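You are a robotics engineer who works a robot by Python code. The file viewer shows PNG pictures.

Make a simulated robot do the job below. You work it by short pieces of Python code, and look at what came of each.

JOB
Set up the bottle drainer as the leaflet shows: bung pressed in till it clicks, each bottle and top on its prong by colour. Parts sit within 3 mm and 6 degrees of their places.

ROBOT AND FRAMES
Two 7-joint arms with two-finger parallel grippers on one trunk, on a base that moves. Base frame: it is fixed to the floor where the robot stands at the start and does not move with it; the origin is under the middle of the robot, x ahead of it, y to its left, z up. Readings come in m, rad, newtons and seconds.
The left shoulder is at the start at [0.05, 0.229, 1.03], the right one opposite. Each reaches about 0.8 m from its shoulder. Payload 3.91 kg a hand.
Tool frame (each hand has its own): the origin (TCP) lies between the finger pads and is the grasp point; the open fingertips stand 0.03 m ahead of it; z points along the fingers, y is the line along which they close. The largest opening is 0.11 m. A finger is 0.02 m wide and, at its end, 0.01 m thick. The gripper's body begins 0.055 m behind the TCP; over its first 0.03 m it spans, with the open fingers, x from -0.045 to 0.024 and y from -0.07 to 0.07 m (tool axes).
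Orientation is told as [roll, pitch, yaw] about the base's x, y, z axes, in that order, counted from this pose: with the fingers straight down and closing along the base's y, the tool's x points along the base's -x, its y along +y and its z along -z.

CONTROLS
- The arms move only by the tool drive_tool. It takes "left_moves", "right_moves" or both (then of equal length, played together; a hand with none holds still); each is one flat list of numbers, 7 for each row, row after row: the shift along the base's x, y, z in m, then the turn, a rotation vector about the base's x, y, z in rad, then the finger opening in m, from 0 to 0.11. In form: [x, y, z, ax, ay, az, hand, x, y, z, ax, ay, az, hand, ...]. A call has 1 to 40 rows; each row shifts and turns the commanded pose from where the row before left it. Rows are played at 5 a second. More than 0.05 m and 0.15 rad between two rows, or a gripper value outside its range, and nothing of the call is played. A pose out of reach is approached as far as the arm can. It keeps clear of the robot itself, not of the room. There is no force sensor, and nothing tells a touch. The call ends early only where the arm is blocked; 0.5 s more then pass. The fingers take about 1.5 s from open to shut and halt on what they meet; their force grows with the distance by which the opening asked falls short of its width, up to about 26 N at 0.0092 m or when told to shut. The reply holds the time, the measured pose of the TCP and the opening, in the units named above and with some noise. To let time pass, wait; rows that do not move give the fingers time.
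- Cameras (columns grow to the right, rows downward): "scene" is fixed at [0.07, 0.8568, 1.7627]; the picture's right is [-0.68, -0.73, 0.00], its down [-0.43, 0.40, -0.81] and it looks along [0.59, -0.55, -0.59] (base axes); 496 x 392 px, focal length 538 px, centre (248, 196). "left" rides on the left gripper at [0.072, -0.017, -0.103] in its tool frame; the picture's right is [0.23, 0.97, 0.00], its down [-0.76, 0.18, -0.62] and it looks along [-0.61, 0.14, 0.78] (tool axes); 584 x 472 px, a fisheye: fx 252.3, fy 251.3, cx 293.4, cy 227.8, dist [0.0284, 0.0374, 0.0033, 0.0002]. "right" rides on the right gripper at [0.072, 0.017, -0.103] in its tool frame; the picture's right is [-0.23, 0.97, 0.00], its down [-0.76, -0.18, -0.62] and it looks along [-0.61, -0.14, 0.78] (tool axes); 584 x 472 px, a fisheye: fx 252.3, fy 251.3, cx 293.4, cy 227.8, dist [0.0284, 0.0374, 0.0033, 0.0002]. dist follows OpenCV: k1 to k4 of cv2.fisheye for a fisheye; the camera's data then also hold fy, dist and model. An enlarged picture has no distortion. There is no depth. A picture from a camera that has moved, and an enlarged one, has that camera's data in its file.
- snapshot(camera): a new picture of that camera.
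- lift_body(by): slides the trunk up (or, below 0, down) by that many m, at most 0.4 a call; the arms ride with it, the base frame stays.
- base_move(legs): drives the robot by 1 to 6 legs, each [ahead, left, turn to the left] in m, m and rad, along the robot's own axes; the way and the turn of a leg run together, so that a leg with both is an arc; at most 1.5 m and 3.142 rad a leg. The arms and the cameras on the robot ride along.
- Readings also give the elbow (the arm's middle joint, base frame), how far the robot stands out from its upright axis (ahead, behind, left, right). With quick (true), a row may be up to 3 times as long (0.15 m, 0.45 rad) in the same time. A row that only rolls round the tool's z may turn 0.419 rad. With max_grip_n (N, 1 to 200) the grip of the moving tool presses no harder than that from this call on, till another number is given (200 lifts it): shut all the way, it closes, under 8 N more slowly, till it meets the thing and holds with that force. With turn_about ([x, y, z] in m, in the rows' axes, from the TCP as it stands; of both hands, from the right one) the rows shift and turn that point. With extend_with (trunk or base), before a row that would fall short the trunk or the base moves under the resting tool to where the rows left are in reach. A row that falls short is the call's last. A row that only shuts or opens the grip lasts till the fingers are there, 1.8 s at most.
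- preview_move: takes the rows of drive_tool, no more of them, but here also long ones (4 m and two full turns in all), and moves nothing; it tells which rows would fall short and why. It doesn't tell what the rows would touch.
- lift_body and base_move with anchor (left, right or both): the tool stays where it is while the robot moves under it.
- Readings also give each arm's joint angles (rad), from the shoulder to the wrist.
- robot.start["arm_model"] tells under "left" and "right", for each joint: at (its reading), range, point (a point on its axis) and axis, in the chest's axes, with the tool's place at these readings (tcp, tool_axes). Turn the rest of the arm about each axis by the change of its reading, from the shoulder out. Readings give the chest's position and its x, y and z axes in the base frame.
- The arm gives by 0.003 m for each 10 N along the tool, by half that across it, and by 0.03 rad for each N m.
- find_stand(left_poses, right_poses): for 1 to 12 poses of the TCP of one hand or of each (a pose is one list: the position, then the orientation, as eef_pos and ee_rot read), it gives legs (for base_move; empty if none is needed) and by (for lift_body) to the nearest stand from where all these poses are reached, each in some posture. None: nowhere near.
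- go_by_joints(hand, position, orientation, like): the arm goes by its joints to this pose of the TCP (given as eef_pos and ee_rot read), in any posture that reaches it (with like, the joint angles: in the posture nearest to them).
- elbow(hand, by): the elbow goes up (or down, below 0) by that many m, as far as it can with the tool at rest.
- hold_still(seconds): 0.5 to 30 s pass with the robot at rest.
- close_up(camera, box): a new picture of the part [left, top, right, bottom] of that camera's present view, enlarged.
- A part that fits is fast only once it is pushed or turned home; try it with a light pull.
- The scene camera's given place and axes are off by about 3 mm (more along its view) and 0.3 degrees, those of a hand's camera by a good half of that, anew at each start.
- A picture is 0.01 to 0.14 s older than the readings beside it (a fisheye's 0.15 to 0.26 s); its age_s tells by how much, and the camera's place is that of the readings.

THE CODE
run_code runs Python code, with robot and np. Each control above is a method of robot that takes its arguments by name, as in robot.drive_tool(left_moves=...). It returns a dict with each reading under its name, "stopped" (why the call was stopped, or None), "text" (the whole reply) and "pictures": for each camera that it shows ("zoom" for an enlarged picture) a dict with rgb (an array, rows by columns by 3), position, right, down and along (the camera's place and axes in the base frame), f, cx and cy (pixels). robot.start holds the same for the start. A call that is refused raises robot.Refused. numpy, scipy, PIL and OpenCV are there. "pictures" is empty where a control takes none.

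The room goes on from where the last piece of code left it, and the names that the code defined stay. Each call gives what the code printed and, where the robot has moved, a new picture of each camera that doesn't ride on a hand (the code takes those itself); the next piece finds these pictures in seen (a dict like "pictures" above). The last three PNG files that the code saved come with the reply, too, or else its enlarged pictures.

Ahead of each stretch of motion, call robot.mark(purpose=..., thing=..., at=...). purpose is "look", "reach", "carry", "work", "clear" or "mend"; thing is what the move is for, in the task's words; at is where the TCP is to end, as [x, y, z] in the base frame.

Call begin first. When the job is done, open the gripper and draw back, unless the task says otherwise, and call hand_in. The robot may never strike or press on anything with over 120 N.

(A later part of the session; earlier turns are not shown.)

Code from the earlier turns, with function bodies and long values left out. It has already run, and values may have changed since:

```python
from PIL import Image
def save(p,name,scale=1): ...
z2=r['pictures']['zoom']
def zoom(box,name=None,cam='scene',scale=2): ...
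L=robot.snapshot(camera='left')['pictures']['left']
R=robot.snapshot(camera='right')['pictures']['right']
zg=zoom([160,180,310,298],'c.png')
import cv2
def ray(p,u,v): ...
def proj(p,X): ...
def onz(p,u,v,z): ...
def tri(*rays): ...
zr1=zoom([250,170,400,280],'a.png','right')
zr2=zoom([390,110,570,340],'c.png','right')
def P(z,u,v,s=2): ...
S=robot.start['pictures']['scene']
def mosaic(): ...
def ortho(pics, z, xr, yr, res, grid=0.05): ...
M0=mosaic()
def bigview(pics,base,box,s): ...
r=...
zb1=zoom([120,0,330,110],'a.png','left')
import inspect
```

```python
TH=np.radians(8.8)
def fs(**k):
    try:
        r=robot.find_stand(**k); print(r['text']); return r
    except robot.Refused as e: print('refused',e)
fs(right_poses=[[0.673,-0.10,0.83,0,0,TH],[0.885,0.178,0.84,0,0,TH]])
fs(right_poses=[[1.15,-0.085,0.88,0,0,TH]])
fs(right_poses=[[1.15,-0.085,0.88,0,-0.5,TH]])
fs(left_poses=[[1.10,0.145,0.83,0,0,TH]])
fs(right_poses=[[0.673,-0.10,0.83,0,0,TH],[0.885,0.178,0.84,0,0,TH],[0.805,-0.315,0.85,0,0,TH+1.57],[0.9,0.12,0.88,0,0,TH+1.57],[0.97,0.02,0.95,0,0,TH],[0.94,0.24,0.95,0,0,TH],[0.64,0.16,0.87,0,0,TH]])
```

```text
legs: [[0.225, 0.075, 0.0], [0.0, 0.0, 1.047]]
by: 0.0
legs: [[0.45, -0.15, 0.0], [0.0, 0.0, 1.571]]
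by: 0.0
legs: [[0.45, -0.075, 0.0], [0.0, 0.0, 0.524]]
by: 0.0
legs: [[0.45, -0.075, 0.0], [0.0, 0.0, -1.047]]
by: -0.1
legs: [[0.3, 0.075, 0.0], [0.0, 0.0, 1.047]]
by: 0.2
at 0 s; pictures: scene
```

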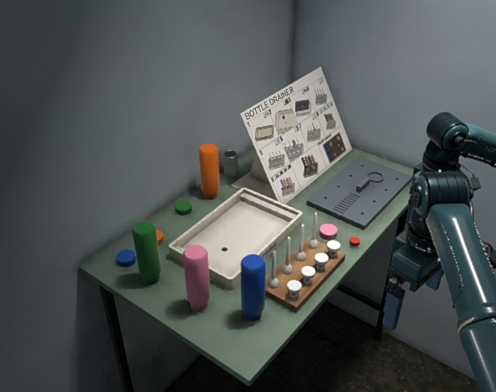

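```python
from scipy.spatial.transform import Rotation as Rot
from scipy.optimize import least_squares
AM=robot.start['arm_model']
R0=np.diag([-1.,1.,-1.])
def Rtool(rpy): return Rot.from_euler('xyz',rpy).as_matrix()@R0
def rpy_of(Rm): return Rot.from_matrix(Rm@R0.T).as_euler('xyz')
def rodr(a,t):
    K=np.array([[0,-a[2],a[1]],[a[2],0,-a[0]],[-a[1],a[0],0]]); return np.eye(3)+np.sin(t)*K+(1-np.cos(t))*K@K
ARM={}
for h in AM:
    m=AM[h]; ax=np.array(m['axis']); ax/=np.linalg.norm(ax,axis=1)[:,None]
    ARM[h]=dict(at=np.array(m['at']),rng=np.array(m['range']),pt=np.array(m['point']),ax=ax,tcp=np.array(m['tcp']),T=np.array(m['tool_axes']).T)
def fk(h,q,full=False):
    m=ARM[h]; Rm=np.eye(3); t=np.zeros(3); pts=[];axs=[]
    for i in range(7):
        pts.append(Rm@m['pt'][i]+t); axs.append(Rm@m['ax'][i])
        Ri=rodr(m['ax'][i],q[i]-m['at'][i]); ti=m['pt'][i]-Ri@m['pt'][i]
        t=Rm@ti+t; Rm=Rm@Ri
    p=Rm@m['tcp']+t; Q=Rm@m['T']
    return (p,Q,np.array(pts),np.array(axs)) if full else (p,Q)
def ik(h,p,Q,q0,it=60,mid=0.02):
    m=ARM[h]; q=np.array(q0,float); lo,hi=m['rng'].T; c=(lo+hi)/2
    for k in range(it):
        pp,QQ,pts,axs=fk(h,q,True)
        e=np.r_[p-pp,0.3*Rot.from_matrix(Q@QQ.T).as_rotvec()]
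        J=np.vstack([np.cross(axs,pp-pts).T,0.3*axs.T])
        Jp=J.T@np.linalg.inv(J@J.T+1e-4*np.eye(6))
        g=-((q-c)/((hi-lo)/2))**5
        dq=Jp@e+(np.eye(7)-Jp@J)@g*(mid*10 if k<it-12 else 0)
        n=np.abs(dq).max()
        if n>0.3: dq*=0.3/n
        q=np.clip(q+dq,lo+0.02,hi-0.02)
    pp,QQ,pts,axs=fk(h,q,True)
    err=np.linalg.norm(np.r_[p-pp,0.3*Rot.from_matrix(Q@QQ.T).as_rotvec()])
    return q,err,pts[3]
for h in ARM:
    pt=ARM[h]['pt']; print(h,np.linalg.norm(pt[3]-pt[1]),np.linalg.norm(pt[5]-pt[3]),np.linalg.norm(ARM[h]['tcp']-pt[5]))
    for q in ([0,0,0,0,0,0,0],[0,0,0,1.57,0,0,0]):
        p,Q,pts,axs=fk(h,q,True); print(q,p,pts[3],pts[5],rpy_of(Q))
# leaflet corners and table corners
print('table',[onz(S,u/4+70,v/4+55,0.80) for u,v in [(35,848),(716,1297),(1135,372)]])
print('leaflet bottom',[onz(S,u/4+70,v/4+55,0.803) for u,v in [(851,596),(1127,378)]])
```

```text
left 0.31067701878317294 0.3006874456973553 0.19000000000000003
[0, 0, 0, 0, 0, 0, 0] [ 0.0499  0.2289 -0.8001] [ 0.0699  0.2289 -0.31  ] [ 0.05    0.2289 -0.6101] [-0.0001  0.0001 -0.0001]
[0, 0, 0, 1.57, 0, 0, 0] [ 0.5599  0.229  -0.3304] [ 0.0699  0.2289 -0.31  ] [ 0.3699  0.229  -0.3302] [ 0.0055 -1.5699 -0.0055]
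right 0.31061675743591166 0.3006322338007021 0.19
[0, 0, 0, 0, 0, 0, 0] [ 0.0499 -0.229  -0.7999] [ 0.07  -0.229 -0.31 ] [ 0.0499 -0.229  -0.6099] [ 0.0001  0.0001 -0.0001]
[0, 0, 0, 1.57, 0, 0, 0] [ 0.56   -0.229  -0.3305] [ 0.07  -0.229 -0.31 ] [ 0.37   -0.229  -0.3303] [ 0.161  -1.5699 -0.161 ]
table [array([1.1  , 0.485, 0.8  ]), array([0.5594, 0.3946, 0.8   ]), array([ 0.9821, -0.4986,  0.8   ])]
leaflet bottom [array([ 0.9251, -0.0866,  0.803 ]), array([ 0.9778, -0.4815,  0.803 ])]
at 0 s; pictures: none, as the robot has not moved
```

```python
def B(u,v): return ray(S,u/4+70,v/4+55)
def Bz(u,v,z): return onz(S,u/4+70,v/4+55,z)
def height(foot,r):
    X,_=tri((np.array(foot),np.array([0,0,1.])),r); return X
O=np.array([0.5594,0.3946]); 
U=np.array([np.cos(TH),np.sin(TH)]); V=np.array([-np.sin(TH),np.cos(TH)])
def uv(p): d=np.array(p[:2])-O; return np.array([d@U,d@V])
ZT=0.80
f=Bz(645,940,ZT); print('tray foot',f,height(f,B(648,899)))
for z in (0.84,):
    c=[Bz(u,v,z) for u,v in [(394,765),(698,529),(931,632),(649,900)]]
    print(c,[np.linalg.norm(c[i]-c[(i+1)%4]) for i in range(4)],[uv(x) for x in c])
f=Bz(1178,703,ZT); print('deck',f,height(f,B(1180,684)))
c=[Bz(u,v,0.815) for u,v in [(947,584),(1154,406),(1180,684)]]; print(c,np.linalg.norm(c[0]-c[1]),np.linalg.norm(c[0]-c[2]))
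H=[Bz(u,v,0.815) for u,v in [(1022,571),(1074,526),(1122,483),(1168,443),(1169,634),(1218,585),(1264,539),(1308,496)]]
print(np.array(H)); print(np.array([uv(x) for x in H]))
print('hole',Bz(618,778,0.805),uv(Bz(618,778,0.805)))
# leaflet plane
b0=Bz(851,596,0.803); b1=Bz(1127,378,0.803); e=(b1-b0)/np.linalg.norm(b1-b0)
for b,(u,v) in [(b0,(682,236)),(b1,(1003,48))]:
    o,d=B(u,v); t=((b-o)@e)/(d@e); X=o+t*d; print('leaf top',X,uv(X),uv(b))
for n,ft,tp in [('orange',(562,563),(555,373)),('green',(323,893),(298,686)),('pink',(517,1001),(502,787)),('blue',(731,1040),(733,825)),('cup',(644,474),(643,396))]:
    f=Bz(*ft,ZT); print(n,f,height(f,B(*tp)),uv(f))
for n,tp in [('gcap',(453,601)),('bcap',(224,803)),('pcap',(1033,697)),('ocap',(338,721))]:
    f=Bz(*tp,0.818); print(n,f,uv(f))
```

```text
tray foot [0.7724 0.2537 0.8   ] [0.7716 0.2527 0.8349]
[array([0.9683, 0.294 , 0.84  ]), array([ 1.0268, -0.027 ,  0.84  ]), array([ 0.8253, -0.0608,  0.84  ]), array([0.7659, 0.2552, 0.84  ])] [np.float64(0.3263090419438098), np.float64(0.20426810363209086), np.float64(0.32157596783548603), np.float64(0.2060411723671535)] [array([ 0.3887, -0.162 ]), array([ 0.3974, -0.4882]), array([ 0.1931, -0.4907]), array([ 0.1828, -0.1693])]
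deck [ 0.6868 -0.1662  0.8   ] [ 0.6871 -0.166   0.8169]
[array([ 0.8762, -0.1368,  0.815 ]), array([ 0.9235, -0.4456,  0.815 ]), array([ 0.6887, -0.1678,  0.815 ])] 0.3124280843177598 0.19011307515079978
[[ 0.849  -0.1894  0.815 ]
 [ 0.8594 -0.2627  0.815 ]
 [ 0.8708 -0.3359  0.815 ]
 [ 0.8813 -0.4087  0.815 ]
 [ 0.7282 -0.2076  0.815 ]
 [ 0.7392 -0.281   0.815 ]
 [ 0.7502 -0.3541  0.815 ]
 [ 0.7606 -0.4271  0.815 ]]
[[ 0.1968 -0.6214]
 [ 0.1959 -0.6955]
 [ 0.196  -0.7696]
 [ 0.1952 -0.8431]
 [ 0.0747 -0.6209]
 [ 0.0743 -0.6952]
 [ 0.074  -0.7691]
 [ 0.0731 -0.8428]]
hole [0.8903 0.1722 0.805 ] [ 0.293  -0.2704]
leaf top [ 1.0837 -0.0654  1.0468] [ 0.4477 -0.5348] [ 0.2878 -0.5315]
leaf top [ 1.1264 -0.4616  1.0605] [ 0.4294 -0.9329] [ 0.2795 -0.9298]
orange [1.1061 0.04   0.8   ] [1.1055 0.0392 0.9672] [ 0.486  -0.4341]
green [0.9402 0.3738 0.8   ] [0.9394 0.3723 0.9669] [ 0.3731 -0.0788]
pink [0.7874 0.3418 0.8   ] [0.7871 0.3414 0.9699] [ 0.2172 -0.0871]
blue [0.679  0.2701 0.8   ] [0.6789 0.27   0.97  ] [ 0.0991 -0.1413]
cup [ 1.1538 -0.0857  0.8   ] [ 1.1536 -0.0859  0.8733] [ 0.5139 -0.5655]
gcap [1.105  0.1428 0.818 ] [ 0.5007 -0.3323]
bcap [1.0349 0.3824 0.818 ] [ 0.468  -0.0848]
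pcap [ 0.747  -0.0799  0.818 ] [ 0.1128 -0.4976]
ocap [1.0517 0.2815 0.818 ] [ 0.4692 -0.1871]
at 0 s; pictures: none, as the robot has not moved
```

```python
print('right wall floor line (left cam)',[uv(onz(L,u/1.5,v/1.5,0.0)) for u,v in [(171,30),(180,90),(191,150),(203,195)]])
print('right wall floor line (right cam)',[uv(onz(R,u/1.5,v/1.5,0.0)) for u,v in [(185,10),(240,105),(312,228)]])
print('right wall (scene)',[uv(Bz(u,v,0)) for u,v in [(1030,985),(1440,1210)]])
print('back wall (scene)',[uv(Bz(u,v,0)) for u,v in [(400,1345),(520,1245)]])
print('front right leg',uv(Bz(1228,1143,0)),uv(onz(L,208/1.5,200/1.5,0)),uv(onz(R,323/1.5,228/1.5,0)))
print('front left leg',uv(onz(L,451/1.5,200/1.5,0)),uv(onz(R,605/1.5,135/1.5,0)))
print('sofa floor',[uv(onz(L,u/1.5,v/1.5,0.0)) for u,v in [(520,10),(503,130),(494,290)]])
print('sofa seat',[uv(onz(L,u/1.5,v/1.5,0.42)) for u,v in [(535,50),(500,285),(700,295)]])
o,d=B(887,50); print('corner ray',uv(o),d,[uv(o+d*t) for t in (1.7,1.75,1.8,1.85,1.9)])
print('table back edge',[uv(Bz(u,v,0.8)) for u,v in [(35,848),(240,712),(480,552),(730,382)]])
print('robot',uv([0,0]))
print('knees',[onz(L,u/1.5,v/1.5,z) for u,v in [(260,40),(400,56)] for z in (0.35,0.45)])
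from PIL import ImageOps
def bright(p,name,s=2,g=0.5):
    a=(np.clip(p['rgb']/255.,0,1)**g*255).astype(np.uint8); im=Image.fromarray(a); im.resize((int(im.width*s),int(im.height*s)),Image.LANCZOS).save(name)
bright(S,'a.png',2.5); bright(L,'b.png',2); bright(R,'c.png',2)
```

```text
right wall floor line (left cam) [array([-0.5344, -0.971 ]), array([-0.3385, -0.9658]), array([-0.1294, -0.9595]), array([ 0.0401, -0.9441])]
right wall floor line (right cam) [array([-0.7709, -0.9715]), array([-0.433 , -0.9652]), array([ 0.0294, -0.9627])]
right wall (scene) [array([ 0.3148, -0.9637]), array([-0.1566, -0.9575])]
back wall (scene) [array([ 0.5421, -0.221 ]), array([ 0.5281, -0.3708])]
front right leg [ 0.0453 -0.9031] [ 0.0604 -0.9265] [ 0.046  -0.9278]
front left leg [ 0.0501 -0.0372] [0.0795 0.0197]
sofa floor [array([-0.5737,  0.1086]), array([-0.2021,  0.1045]), array([0.3906, 0.1594])]
sofa seat [array([-0.4173,  0.0773]), array([0.1328, 0.0844]), array([0.0954, 0.6903])]
corner ray [-0.4129  0.5316] [ 0.616  -0.6863 -0.3867] [array([ 0.4435, -0.7815]), array([ 0.4687, -0.8201]), array([ 0.4939, -0.8588]), array([ 0.5191, -0.8974]), array([ 0.5443, -0.936 ])]
table back edge [array([0.548 , 0.0066]), array([ 0.5463, -0.1658]), array([ 0.5446, -0.4063]), array([ 0.5457, -0.7197])]
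robot [-0.6132 -0.3044]
knees [array([ 0.2149, -0.1676,  0.35  ]), array([ 0.2189, -0.1218,  0.45  ]), array([0.2106, 0.1468, 0.35  ]), array([0.2152, 0.1576, 0.45  ])]
at 0 s; pictures: a.png, b.png, c.png
```

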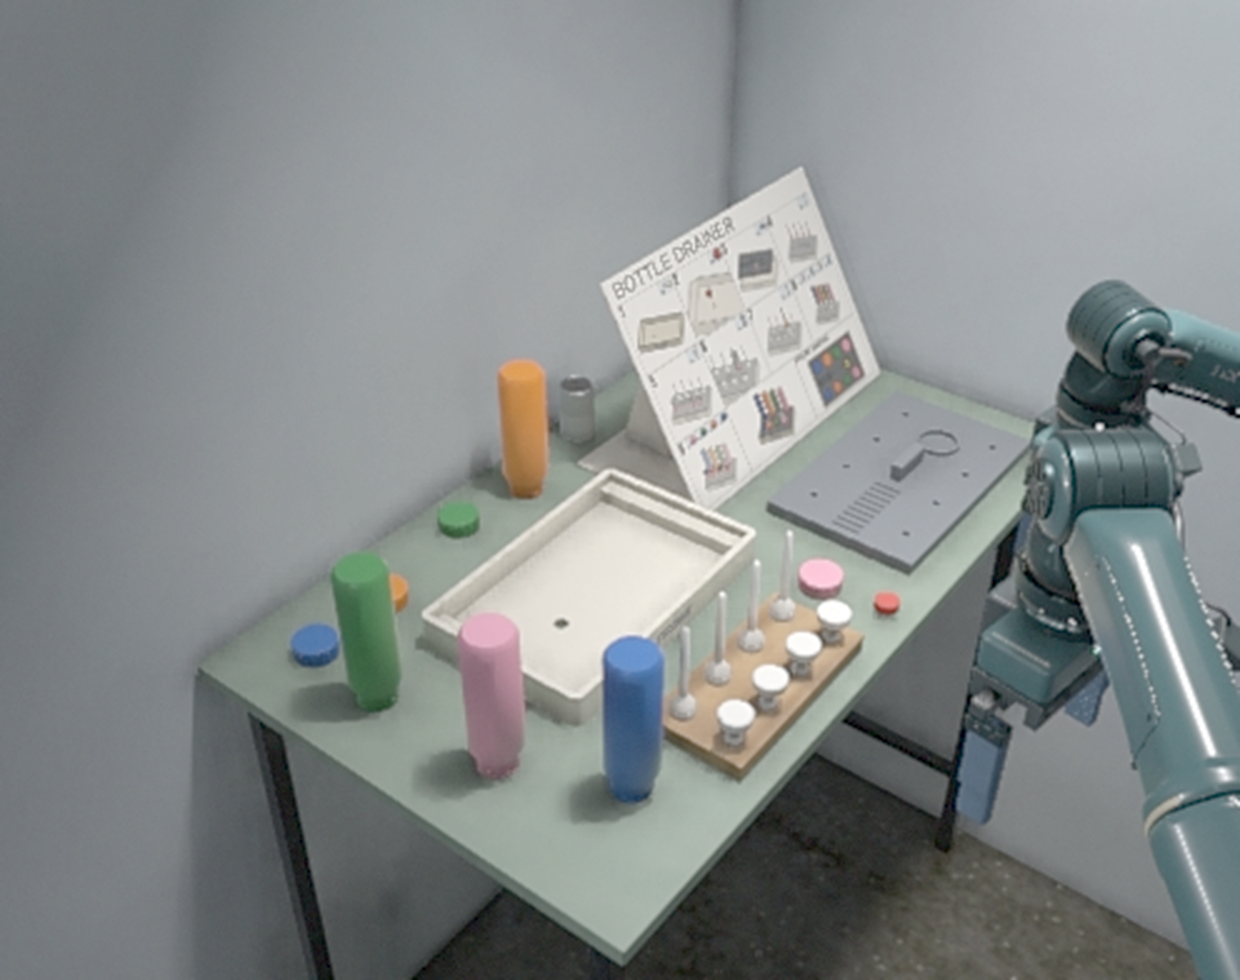

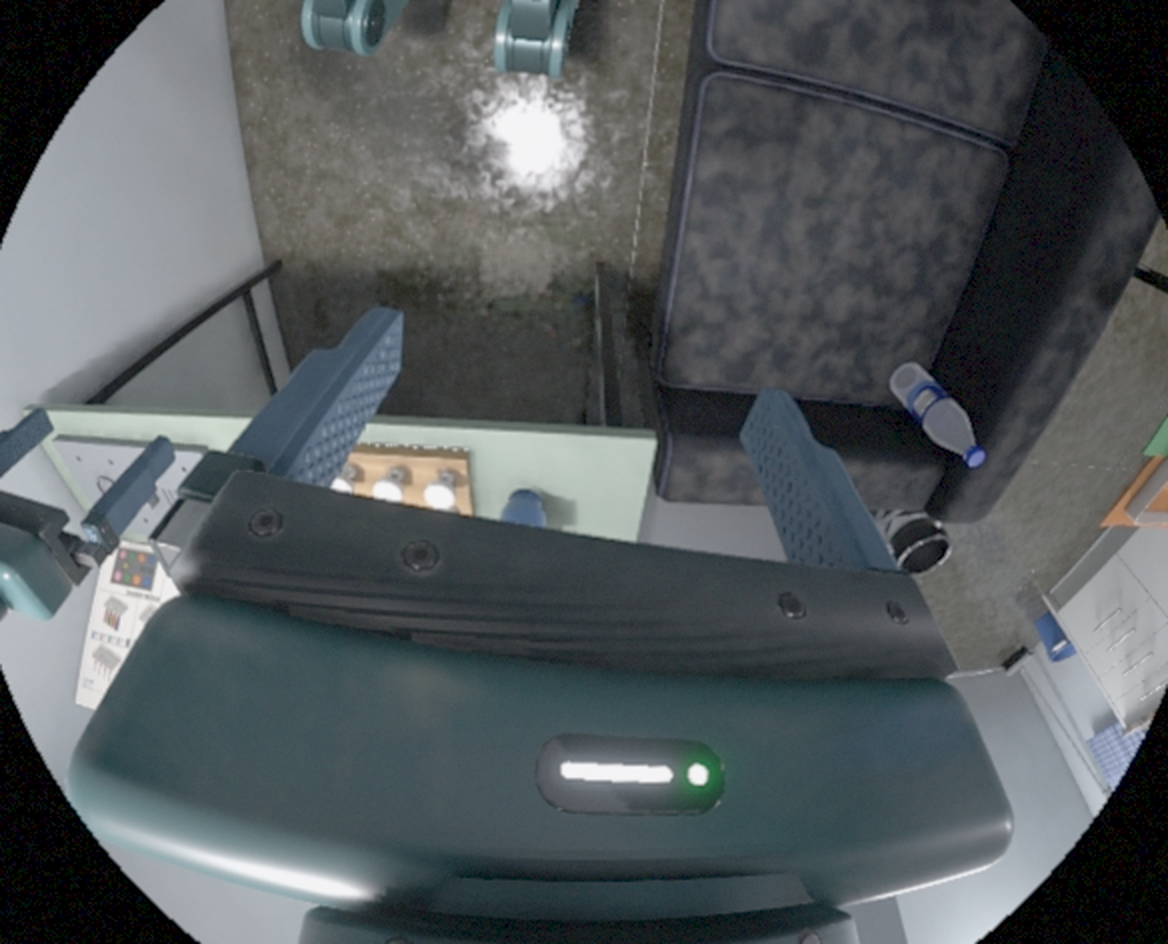

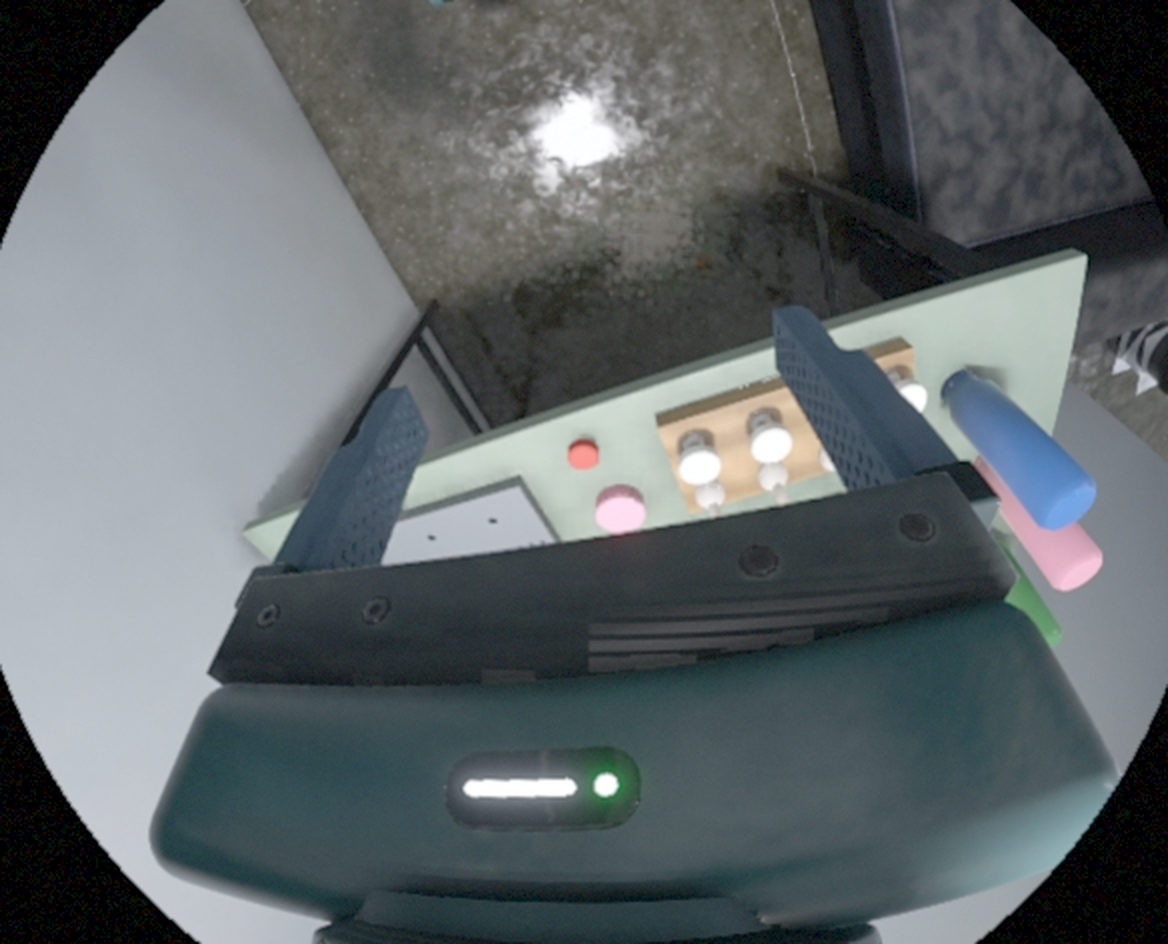

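```python
z=robot.close_up(camera='left',box=[230,110,330,190])['pictures']['zoom']; bright(z,'a.png',1.5)
z=robot.close_up(camera='scene',box=[370,110,496,335])['pictures']['zoom']; bright(z,'b.png',2.5,0.7)
z=robot.close_up(camera='scene',box=[205,135,275,195])['pictures']['zoom']; bright(z,'c.png',2,0.6)
```

```text
at 0 s; pictures: a.png, b.png, c.png
```

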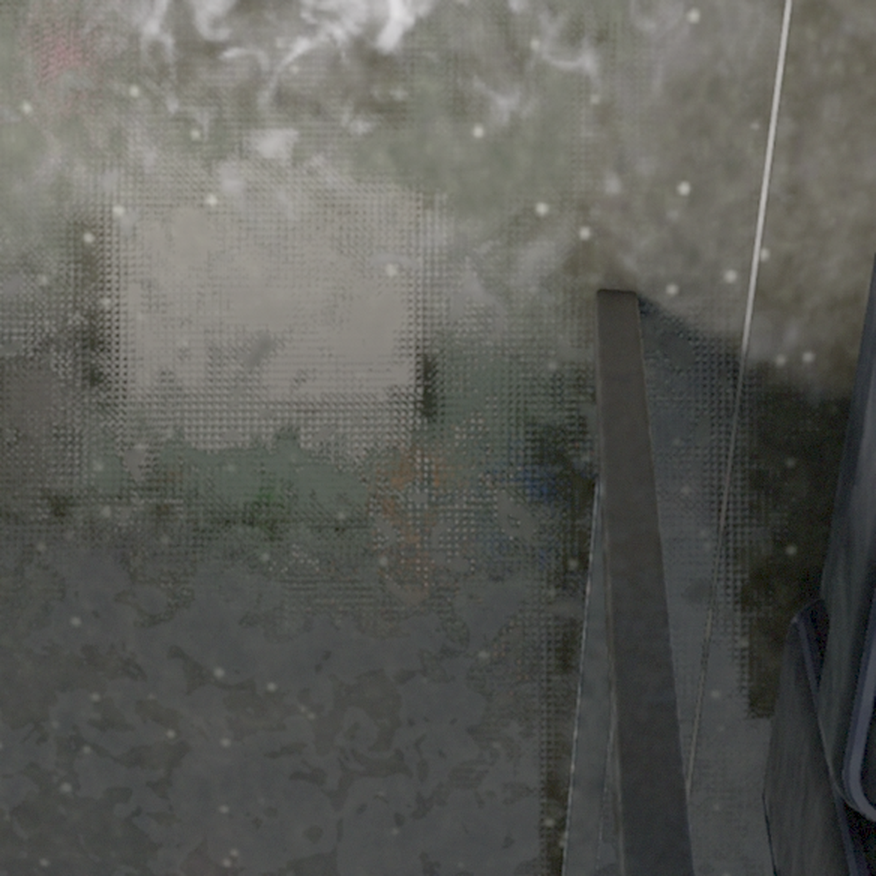

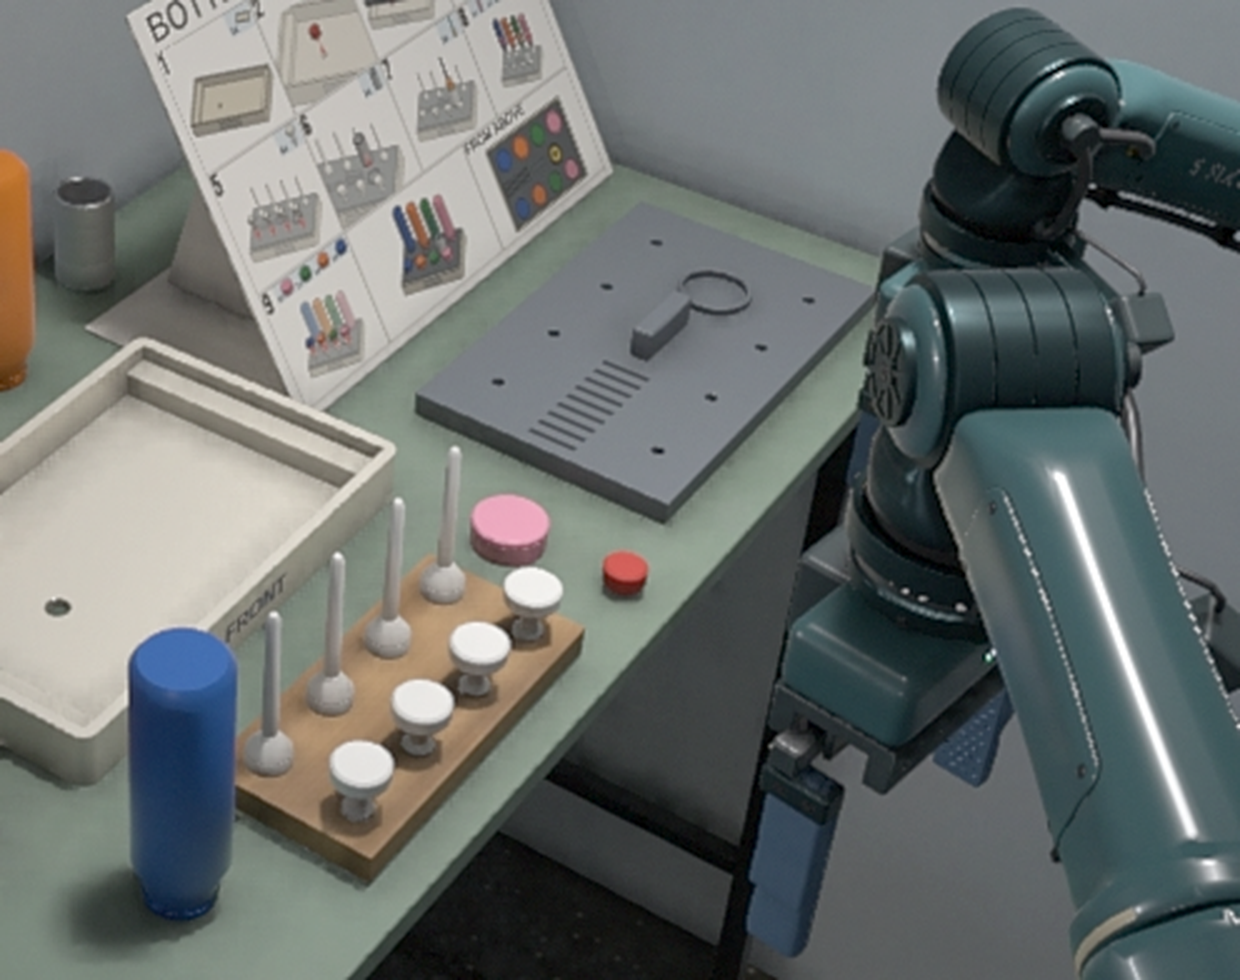

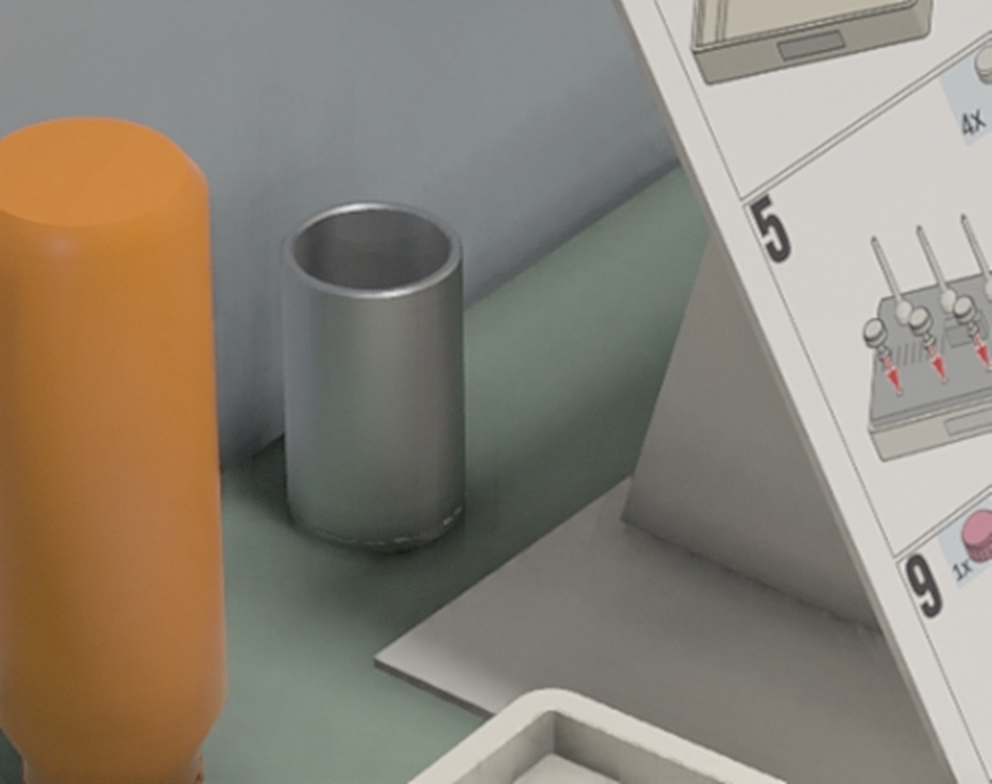

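```python
def Rz(a): return rodr(np.array([0,0,1.]),a)
def Ry(a): return rodr(np.array([0,1.,0]),a)
def Rx(a): return rodr(np.array([1.,0,0]),a)
def W(u,v,z): return np.r_[O+u*U+v*V,z]
def Qt(yaw=0,tilt=0,roll=0):
    "yaw deg in table frame; tilt deg: fingers lean forward"
    return Rz(TH+np.radians(yaw))@Ry(-np.radians(tilt))@Rx(np.radians(roll))@R0
def chest(st): return W(st[0],st[1],1.03+st[3]),Rz(TH+np.radians(st[2]))
def test(st,poses,h='right',q0=None,verbose=True):
    c,C=chest(st); q=ARM[h]['at'] if q0 is None else q0; worst=9
    for n,u,v,z,yaw,tilt in poses:
        p=C.T@(W(u,v,z)-c); Q=C.T@Qt(yaw,tilt)
        q,err,el=ik(h,p,Q,q)
        lo,hi=ARM[h]['rng'].T; mg=np.minimum(q-lo,hi-q); e=C@el+c
        if verbose: print('%-8s err %.4f marg %.2f(j%d)'%(n,err,mg.min(),mg.argmin()+1),np.round(q,2),'elbow',np.round(np.r_[uv(e),e[2]],2),'rel',np.round(p,2))
        worst=min(worst,mg.min()-err*50)
    return worst
def poses1(y=0,dy=90): return [('bung',.036,-.506,.835,y,0),('hole',.293,-.27,.835,y,0),('deck',.135,-.732,.85,dy,0),('deckpl',.29,-.3275,.87,dy,0),('lp1',.11,-.235,.92,y,0),('lp1up',.11,-.235,1.0,y,0),('h1',.351,-.216,.94,y,0),('h1up',.351,-.216,1.02,y,0),('lp4',.11,-.42,.92,y,0),('h4',.351,-.438,.94,y,0),('sp1',.055,-.24,.88,y,0),('sp4',.055,-.42,.88,y,0),('sp4up',.055,-.42,1.0,y,0),('f1',.23,-.216,.9,y,0)]
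for st in [(-.29,-.30,30,.12),(-.30,-.32,40,.15)]:
    for y,dy in [(0,90),(0,-90)]:
        print(st,y,dy); test(st,poses1(y,dy))
```

```text
(-0.29, -0.3, 30, 0.12) 0 90
bung     err 0.0377 marg 0.02(j4) [ 0.6   1.81 -1.39  2.49 -2.17  1.01 -1.66] elbow [-0.   -0.75  1.2 ] rel [ 0.18 -0.34 -0.31]
hole     err 0.0000 marg 0.65(j6) [ 1.32  0.77 -1.58  1.43 -1.72  1.36 -1.95] elbow [ 0.17 -0.53  1.09] rel [ 0.52 -0.27 -0.31]
deck     err 0.4379 marg 0.02(j7) [ 1.21  2.13 -1.79  1.9  -1.56  1.02 -2.98] elbow [-0.12 -0.78  1.2 ] rel [ 0.15 -0.59 -0.3 ]
deckpl   err 0.1695 marg 0.02(j7) [ 1.52  0.96 -1.78  1.59 -1.61  1.32 -2.98] elbow [ 0.16 -0.59  1.14] rel [ 0.49 -0.31 -0.28]
lp1      err 0.0000 marg 0.43(j4) [ 1.59  0.76 -1.73  2.09 -1.63  1.43 -1.29] elbow [ 0.17 -0.53  1.15] rel [ 0.38 -0.14 -0.23]
lp1up    err 0.0000 marg 0.43(j4) [ 1.83  0.76 -1.73  2.09 -1.4   1.5  -1.31] elbow [ 0.17 -0.53  1.21] rel [ 0.38 -0.14 -0.15]
h1       err 0.0000 marg 0.52(j6) [ 1.59  0.55 -1.69  1.05 -1.5   1.49 -2.12] elbow [ 0.18 -0.46  1.15] rel [ 0.6  -0.25 -0.21]
h1up     err 0.0000 marg 0.41(j6) [ 1.75  0.53 -1.73  1.03 -1.4   1.6  -2.13] elbow [ 0.17 -0.46  1.2 ] rel [ 0.6  -0.25 -0.13]
lp4      err 0.0000 marg 0.09(j4) [ 1.31  1.48 -1.48  2.43 -1.71  1.48 -1.66] elbow [ 0.06 -0.72  1.14] rel [ 0.29 -0.3  -0.23]
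h4       err 0.0000 marg 0.48(j6) [ 1.52  1.16 -1.57  1.44 -1.59  1.53 -2.33] elbow [ 0.13 -0.64  1.14] rel [ 0.49 -0.44 -0.21]
sp1      err 0.0000 marg 0.30(j4) [ 1.47  0.71 -1.76  2.21 -1.79  1.41 -1.09] elbow [ 0.17 -0.51  1.12] rel [ 0.33 -0.12 -0.27]
sp4      err 0.0361 marg 0.02(j4) [ 1.07  1.47 -1.47  2.49 -1.93  1.4  -1.49] elbow [ 0.06 -0.72  1.13] rel [ 0.24 -0.28 -0.27]
sp4up    err 0.0490 marg 0.02(j4) [ 1.42  1.5  -1.2   2.49 -1.39  1.69 -1.5 ] elbow [ 0.06 -0.72  1.15] rel [ 0.24 -0.28 -0.15]
f1       err 0.0000 marg 0.58(j6) [ 1.51  0.7  -1.68  1.63 -1.62  1.43 -1.69] elbow [ 0.18 -0.51  1.13] rel [ 0.49 -0.19 -0.25]
(-0.29, -0.3, 30, 0.12) 0 -90
bung     err 0.0377 marg 0.02(j4) [ 0.6   1.81 -1.39  2.49 -2.17  1.01 -1.66] elbow [-0.   -0.75  1.2 ] rel [ 0.18 -0.34 -0.31]
hole     err 0.0000 marg 0.65(j6) [ 1.32  0.77 -1.58  1.43 -1.72  1.36 -1.95] elbow [ 0.17 -0.53  1.09] rel [ 0.52 -0.27 -0.31]
deck     err 0.0000 marg 0.46(j2) [ 0.74  2.1  -1.57  1.9  -1.35  0.77 -1.34] elbow [-0.07 -0.76  1.25] rel [ 0.15 -0.59 -0.3 ]
deckpl   err 0.0000 marg 0.57(j6) [ 1.31  0.97 -1.49  1.59 -1.72  1.44 -0.42] elbow [ 0.15 -0.59  1.1 ] rel [ 0.49 -0.31 -0.28]
lp1      err 0.0000 marg 0.43(j4) [ 1.58  0.76 -1.72  2.09 -1.63  1.44 -1.29] elbow [ 0.17 -0.53  1.15] rel [ 0.38 -0.14 -0.23]
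lp1up    err 0.0000 marg 0.43(j4) [ 1.83  0.76 -1.73  2.09 -1.4   1.5  -1.31] elbow [ 0.17 -0.53  1.21] rel [ 0.38 -0.14 -0.15]
h1       err 0.0000 marg 0.52(j6) [ 1.59  0.55 -1.69  1.05 -1.5   1.49 -2.12] elbow [ 0.18 -0.46  1.15] rel [ 0.6  -0.25 -0.21]
h1up     err 0.0000 marg 0.41(j6) [ 1.75  0.53 -1.73  1.03 -1.4   1.6  -2.13] elbow [ 0.17 -0.46  1.2 ] rel [ 0.6  -0.25 -0.13]
lp4      err 0.0000 marg 0.09(j4) [ 1.31  1.48 -1.48  2.43 -1.71  1.48 -1.66] elbow [ 0.06 -0.72  1.14] rel [ 0.29 -0.3  -0.23]
h4       err 0.0000 marg 0.48(j6) [ 1.52  1.16 -1.57  1.44 -1.59  1.53 -2.33] elbow [ 0.13 -0.64  1.14] rel [ 0.49 -0.44 -0.21]
sp1      err 0.0000 marg 0.30(j4) [ 1.47  0.71 -1.76  2.21 -1.79  1.41 -1.09] elbow [ 0.17 -0.51  1.12] rel [ 0.33 -0.12 -0.27]
sp4      err 0.0361 marg 0.02(j4) [ 1.07  1.47 -1.47  2.49 -1.93  1.4  -1.49] elbow [ 0.06 -0.72  1.13] rel [ 0.24 -0.28 -0.27]
sp4up    err 0.0490 marg 0.02(j4) [ 1.42  1.5  -1.2   2.49 -1.39  1.69 -1.5 ] elbow [ 0.06 -0.72  1.15] rel [ 0.24 -0.28 -0.15]
f1       err 0.0000 marg 0.58(j6) [ 1.51  0.7  -1.68  1.63 -1.62  1.43 -1.69] elbow [ 0.18 -0.51  1.13] rel [ 0.49 -0.19 -0.25]
(-0.3, -0.32, 40, 0.15) 0 90
bung     err 0.0235 marg 0.02(j4) [ 0.53  1.86 -1.58  2.49 -2.41  0.83 -1.42] elbow [ 0.05 -0.72  1.24] rel [ 0.14 -0.36 -0.34]
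hole     err 0.0000 marg 0.70(j6) [ 1.17  0.97 -1.49  1.48 -1.78  1.31 -1.91] elbow [ 0.18 -0.54  1.11] rel [ 0.49 -0.34 -0.34]
deck     err 0.4435 marg 0.02(j7) [ 1.25  2.28 -1.99  1.88 -1.56  0.87 -2.98] elbow [-0.09 -0.77  1.23] rel [ 0.07 -0.6  -0.33]
deckpl   err 0.1568 marg 0.02(j7) [ 1.45  1.16 -1.8   1.65 -1.65  1.24 -2.98] elbow [ 0.17 -0.59  1.16] rel [ 0.45 -0.38 -0.31]
lp1      err 0.0000 marg 0.37(j4) [ 1.45  0.95 -1.68  2.14 -1.74  1.44 -1.23] elbow [ 0.19 -0.52  1.15] rel [ 0.37 -0.2  -0.26]
lp1up    err 0.0000 marg 0.34(j4) [ 1.71  0.96 -1.7   2.17 -1.51  1.52 -1.24] elbow [ 0.19 -0.52  1.2 ] rel [ 0.37 -0.2  -0.18]
h1       err 0.0000 marg 0.56(j6) [ 1.52  0.79 -1.65  1.18 -1.56  1.45 -2.05] elbow [ 0.2  -0.47  1.17] rel [ 0.57 -0.34 -0.24]
h1up     err 0.0000 marg 0.44(j6) [ 1.7   0.79 -1.7   1.19 -1.47  1.57 -2.05] elbow [ 0.19 -0.47  1.21] rel [ 0.57 -0.34 -0.16]
lp4      err 0.0000 marg 0.04(j4) [ 1.04  1.68 -1.39  2.47 -1.81  1.32 -1.62] elbow [ 0.08 -0.71  1.19] rel [ 0.25 -0.34 -0.26]
h4       err 0.0000 marg 0.53(j6) [ 1.24  1.38 -1.33  1.52 -1.63  1.48 -2.31] elbow [ 0.14 -0.65  1.16] rel [ 0.42 -0.51 -0.24]
sp1      err 0.0000 marg 0.27(j4) [ 1.29  0.88 -1.69  2.24 -1.92  1.43 -1.05] elbow [ 0.19 -0.51  1.12] rel [ 0.32 -0.17 -0.3 ]
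sp4      err 0.0453 marg 0.02(j4) [ 0.77  1.63 -1.39  2.49 -2.09  1.23 -1.39] elbow [ 0.09 -0.7   1.18] rel [ 0.21 -0.3  -0.3 ]
sp4up    err 0.0934 marg 0.02(j4) [ 0.75  1.88 -0.77  2.49 -1.47  1.37 -1.54] elbow [ 0.04 -0.72  1.25] rel [ 0.21 -0.3  -0.18]
f1       err 0.0000 marg 0.57(j6) [ 1.34  0.9  -1.54  1.7  -1.73  1.44 -1.64] elbow [ 0.19 -0.51  1.13] rel [ 0.47 -0.26 -0.28]
(-0.3, -0.32, 40, 0.15) 0 -90
bung     err 0.0235 marg 0.02(j4) [ 0.53  1.86 -1.58  2.49 -2.41  0.83 -1.42] elbow [ 0.05 -0.72  1.24] rel [ 0.14 -0.36 -0.34]
hole     err 0.0000 marg 0.70(j6) [ 1.17  0.97 -1.49  1.48 -1.78  1.31 -1.91] elbow [ 0.18 -0.54  1.11] rel [ 0.49 -0.34 -0.34]
deck     err 0.0000 marg 0.42(j2) [ 0.54  2.14 -1.75  1.88 -1.08  0.44 -1.51] elbow [-0.   -0.72  1.31] rel [ 0.07 -0.6  -0.33]
deckpl   err 0.0000 marg 0.57(j6) [ 0.98  1.14 -1.18  1.65 -1.82  1.44 -0.4 ] elbow [ 0.16 -0.59  1.11] rel [ 0.45 -0.38 -0.31]
lp1      err 0.0000 marg 0.37(j4) [ 1.41  0.95 -1.63  2.14 -1.76  1.46 -1.24] elbow [ 0.19 -0.52  1.15] rel [ 0.37 -0.2  -0.26]
lp1up    err 0.0000 marg 0.34(j4) [ 1.71  0.96 -1.69  2.17 -1.51  1.52 -1.24] elbow [ 0.19 -0.52  1.2 ] rel [ 0.37 -0.2  -0.18]
h1       err 0.0000 marg 0.56(j6) [ 1.52  0.79 -1.65  1.18 -1.56  1.45 -2.05] elbow [ 0.2  -0.47  1.17] rel [ 0.57 -0.34 -0.24]
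h1up     err 0.0000 marg 0.44(j6) [ 1.7   0.79 -1.7   1.19 -1.47  1.57 -2.05] elbow [ 0.19 -0.47  1.21] rel [ 0.57 -0.34 -0.16]
lp4      err 0.0000 marg 0.04(j4) [ 1.04  1.68 -1.39  2.47 -1.81  1.32 -1.62] elbow [ 0.08 -0.71  1.19] rel [ 0.25 -0.34 -0.26]
h4       err 0.0000 marg 0.53(j6) [ 1.24  1.38 -1.33  1.52 -1.63  1.48 -2.31] elbow [ 0.14 -0.65  1.16] rel [ 0.42 -0.51 -0.24]
sp1      err 0.0000 marg 0.27(j4) [ 1.29  0.88 -1.69  2.24 -1.92  1.43 -1.05] elbow [ 0.19 -0.51  1.12] rel [ 0.32 -0.17 -0.3 ]
sp4      err 0.0453 marg 0.02(j4) [ 0.77  1.63 -1.39  2.49 -2.09  1.23 -1.39] elbow [ 0.09 -0.7   1.18] rel [ 0.21 -0.3  -0.3 ]
sp4up    err 0.0934 marg 0.02(j4) [ 0.75  1.88 -0.77  2.49 -1.47  1.37 -1.54] elbow [ 0.04 -0.72  1.25] rel [ 0.21 -0.3  -0.18]
f1       err 0.0000 marg 0.57(j6) [ 1.34  0.9  -1.54  1.7  -1.73  1.44 -1.64] elbow [ 0.19 -0.51  1.13] rel [ 0.47 -0.26 -0.28]
at 0 s; pictures: none, as the robot has not moved
```

```python
from scipy.spatial.transform import Slerp
st1=(-.32,-.275,35,.22)
print(test(st1,poses1(0,-90)))
ST=dict(robot.start)
def upd(r):
    for k,v in r.items():
        if k not in ('pictures',): ST[k]=v
    if r.get('stopped'): print('STOPPED:',r['stopped'])
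    return r
def pose(h='right'): return np.array(ST[h+'_eef_pos'],float),Rtool(ST[h+'_ee_rot'])
def show(h='right'):
    p,Q=pose(h); e=np.array(ST[h+'_elbow'])
    print(h,'t',ST['clock'],'p',p,'uv',uv(p),'rpy',np.array(ST[h+'_ee_rot']),'w',ST[h+'_gripper_width'],'q',np.round(ST[h+'_joint angles'],2),'elb',np.round(np.r_[uv(e),e[2]],3),'chest',ST['chest position'])
c,C=chest(st1); th=TH+np.radians(st1[2])
Vm=np.array([[np.sin(th),-(1-np.cos(th))],[1-np.cos(th),np.sin(th)]])/th
a=np.linalg.solve(Vm,c[:2]); print(c,th,a)
robot.mark(purpose='reach',thing='bung',at=[0.673,-0.10,0.835])
r=upd(robot.lift_body(by=0.22)); print(r['text'])
r=upd(robot.base_move(legs=[[float(a[0]),float(a[1]),float(th)]])); print(r['text'])
```

```text
bung     err 0.0000 marg 0.26(j4) [ 0.38  1.68 -1.51  2.25 -2.42  0.71 -1.55] elbow [ 0.03 -0.69  1.26] rel [ 0.16 -0.39 -0.42]
hole     err 0.0000 marg 0.83(j6) [ 1.08  0.83 -1.51  1.23 -1.79  1.17 -2.1 ] elbow [ 0.14 -0.5   1.14] rel [ 0.51 -0.35 -0.42]
deck     err 0.0000 marg 0.72(j2) [ 0.4   1.84 -1.65  1.56 -0.89  0.42 -1.71] elbow [ 0.   -0.7   1.31] rel [ 0.11 -0.64 -0.4 ]
deckpl   err 0.0000 marg 0.72(j6) [ 0.93  1.02 -1.25  1.42 -1.86  1.29 -0.57] elbow [ 0.12 -0.56  1.15] rel [ 0.47 -0.39 -0.38]
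lp1      err 0.0000 marg 0.48(j4) [ 1.19  0.95 -1.6   2.04 -1.93  1.37 -1.41] elbow [ 0.14 -0.53  1.18] rel [ 0.38 -0.21 -0.33]
lp1up    err 0.0000 marg 0.38(j4) [ 1.45  0.99 -1.65  2.13 -1.72  1.46 -1.38] elbow [ 0.15 -0.53  1.23] rel [ 0.38 -0.21 -0.25]
h1       err 0.0000 marg 0.66(j6) [ 1.37  0.67 -1.61  0.98 -1.61  1.35 -2.22] elbow [ 0.16 -0.44  1.2 ] rel [ 0.58 -0.34 -0.31]
h1up     err 0.0000 marg 0.54(j6) [ 1.53  0.72 -1.65  1.07 -1.55  1.47 -2.19] elbow [ 0.16 -0.45  1.24] rel [ 0.58 -0.34 -0.23]
lp4      err 0.0000 marg 0.24(j4) [ 0.85  1.59 -1.42  2.27 -1.95  1.14 -1.76] elbow [ 0.04 -0.68  1.24] rel [ 0.27 -0.37 -0.33]
h4       err 0.0000 marg 0.52(j7) [ 1.16  1.22 -1.39  1.28 -1.64  1.33 -2.48] elbow [ 0.11 -0.6   1.2 ] rel [ 0.46 -0.52 -0.31]
sp1      err 0.0000 marg 0.39(j4) [ 1.06  0.9  -1.65  2.12 -2.1   1.34 -1.24] elbow [ 0.13 -0.52  1.15] rel [ 0.33 -0.19 -0.37]
sp4      err 0.0000 marg 0.16(j4) [ 0.59  1.54 -1.39  2.35 -2.22  1.06 -1.55] elbow [ 0.05 -0.68  1.23] rel [ 0.22 -0.33 -0.37]
sp4up    err 0.0353 marg 0.02(j4) [ 0.6   1.8  -0.99  2.49 -1.79  1.21 -1.66] elbow [ 0.01 -0.7   1.3 ] rel [ 0.22 -0.33 -0.25]
f1       err 0.0000 marg 0.68(j6) [ 1.19  0.84 -1.53  1.55 -1.82  1.32 -1.8 ] elbow [ 0.15 -0.49  1.17] rel [ 0.48 -0.27 -0.35]
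-1.74556246858115
[0.2852 0.0739 1.25  ] 0.7644542123735163 [ 0.2994 -0.0388]
clock: 3.3
left_eef_pos: [0.3239, 0.2625, 1.3639]
left_ee_rot: [0.0, -0.001, 0.0]
left_gripper_width: 0.11
left_joint angles: [-0.145, 2.342, 0.771, 1.801, -0.674, 1.796, -2.429]
left_elbow: [0.0955, 0.4421, 1.4709]
right_eef_pos: [0.4746, -0.0504, 1.2802]
right_ee_rot: [0.0, -0.001, -0.001]
right_gripper_width: 0.1099
right_joint angles: [1.847, 0.246, -1.25, 1.293, -1.4, 2.011, -2.011]
right_elbow: [0.3423, -0.2851, 1.3367]
trunk travel left (down, up): [-0.47, 0.033]
robot x, y, heading: [0.0013, 0.0017, -0.003]
stands out: [0.52, 0.295, 0.516, 0.356]
chest position: [0.0003, 0.0002, 1.2494]
chest axes: [[1.0, 0.0, -0.0001], [0.0, 1.0, 0.0], [0.0001, 0.0, 1.0]]
clock: 6.1
left_eef_pos: [0.3352, 0.4879, 1.3638]
left_ee_rot: [0.001, 0.0, 0.768]
left_gripper_width: 0.11
left_joint angles: [-0.145, 2.342, 0.773, 1.799, -0.674, 1.798, -2.429]
left_elbow: [0.0468, 0.4594, 1.4707]
right_eef_pos: [0.6618, 0.3674, 1.2797]
right_ee_rot: [0.0, -0.002, 0.766]
right_gripper_width: 0.1099
right_joint angles: [1.848, 0.244, -1.248, 1.292, -1.4, 2.012, -2.012]
right_elbow: [0.7285, 0.1052, 1.3389]
trunk travel left (down, up): [-0.469, 0.034]
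robot x, y, heading: [0.286, 0.0752, 0.765]
stands out: [0.521, 0.295, 0.516, 0.356]
chest position: [0.2842, 0.074, 1.249]
chest axes: [[0.7202, 0.6938, -0.0003], [-0.6938, 0.7202, 0.0], [0.0002, 0.0002, 1.0]]
at 6 s; pictures: scene
```

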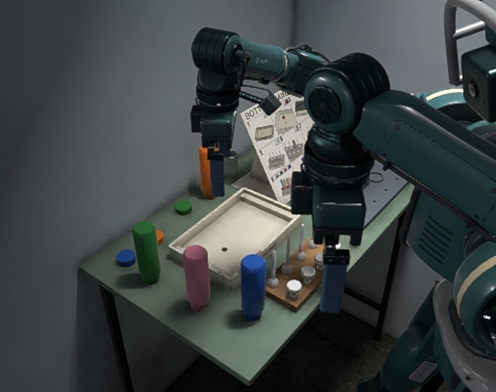

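```python
VIEWS=[]
def snap(cam='right',name=None,s=2,g=0.8):
    p=robot.snapshot(camera=cam)['pictures'][cam]; p['tcp']=pose(cam) if cam!='scene' else None
    if name: bright(p,name,s,g)
    return p
R1=snap('right','a.png'); L1=snap('left')
zgl=robot.close_up(camera='scene',box=[240,45,440,320])['pictures']['zoom']; bright(zgl,'b.png',2.5,0.6)
zgr=robot.close_up(camera='scene',box=[170,20,330,205])['pictures']['zoom']; bright(zgr,'c.png',2.5,0.6)
for h,p in (('right',R1),('left',L1)):
    t,Q=pose(h); print(Q.T@(p['position']-t),Q.T@p['right'],Q.T@p['down'],Q.T@p['along'])
```

```text
[ 0.0723  0.0168 -0.1037] [-0.227   0.974   0.0016] [-0.7624 -0.1768 -0.6225] [-0.606  -0.1425  0.7827]
[ 0.0722 -0.0175 -0.1013] [ 0.2258  0.9742 -0.    ] [-0.7614  0.1765 -0.6237] [-0.6077  0.1409  0.7816]
at 6 s; pictures: a.png, b.png, c.png
```

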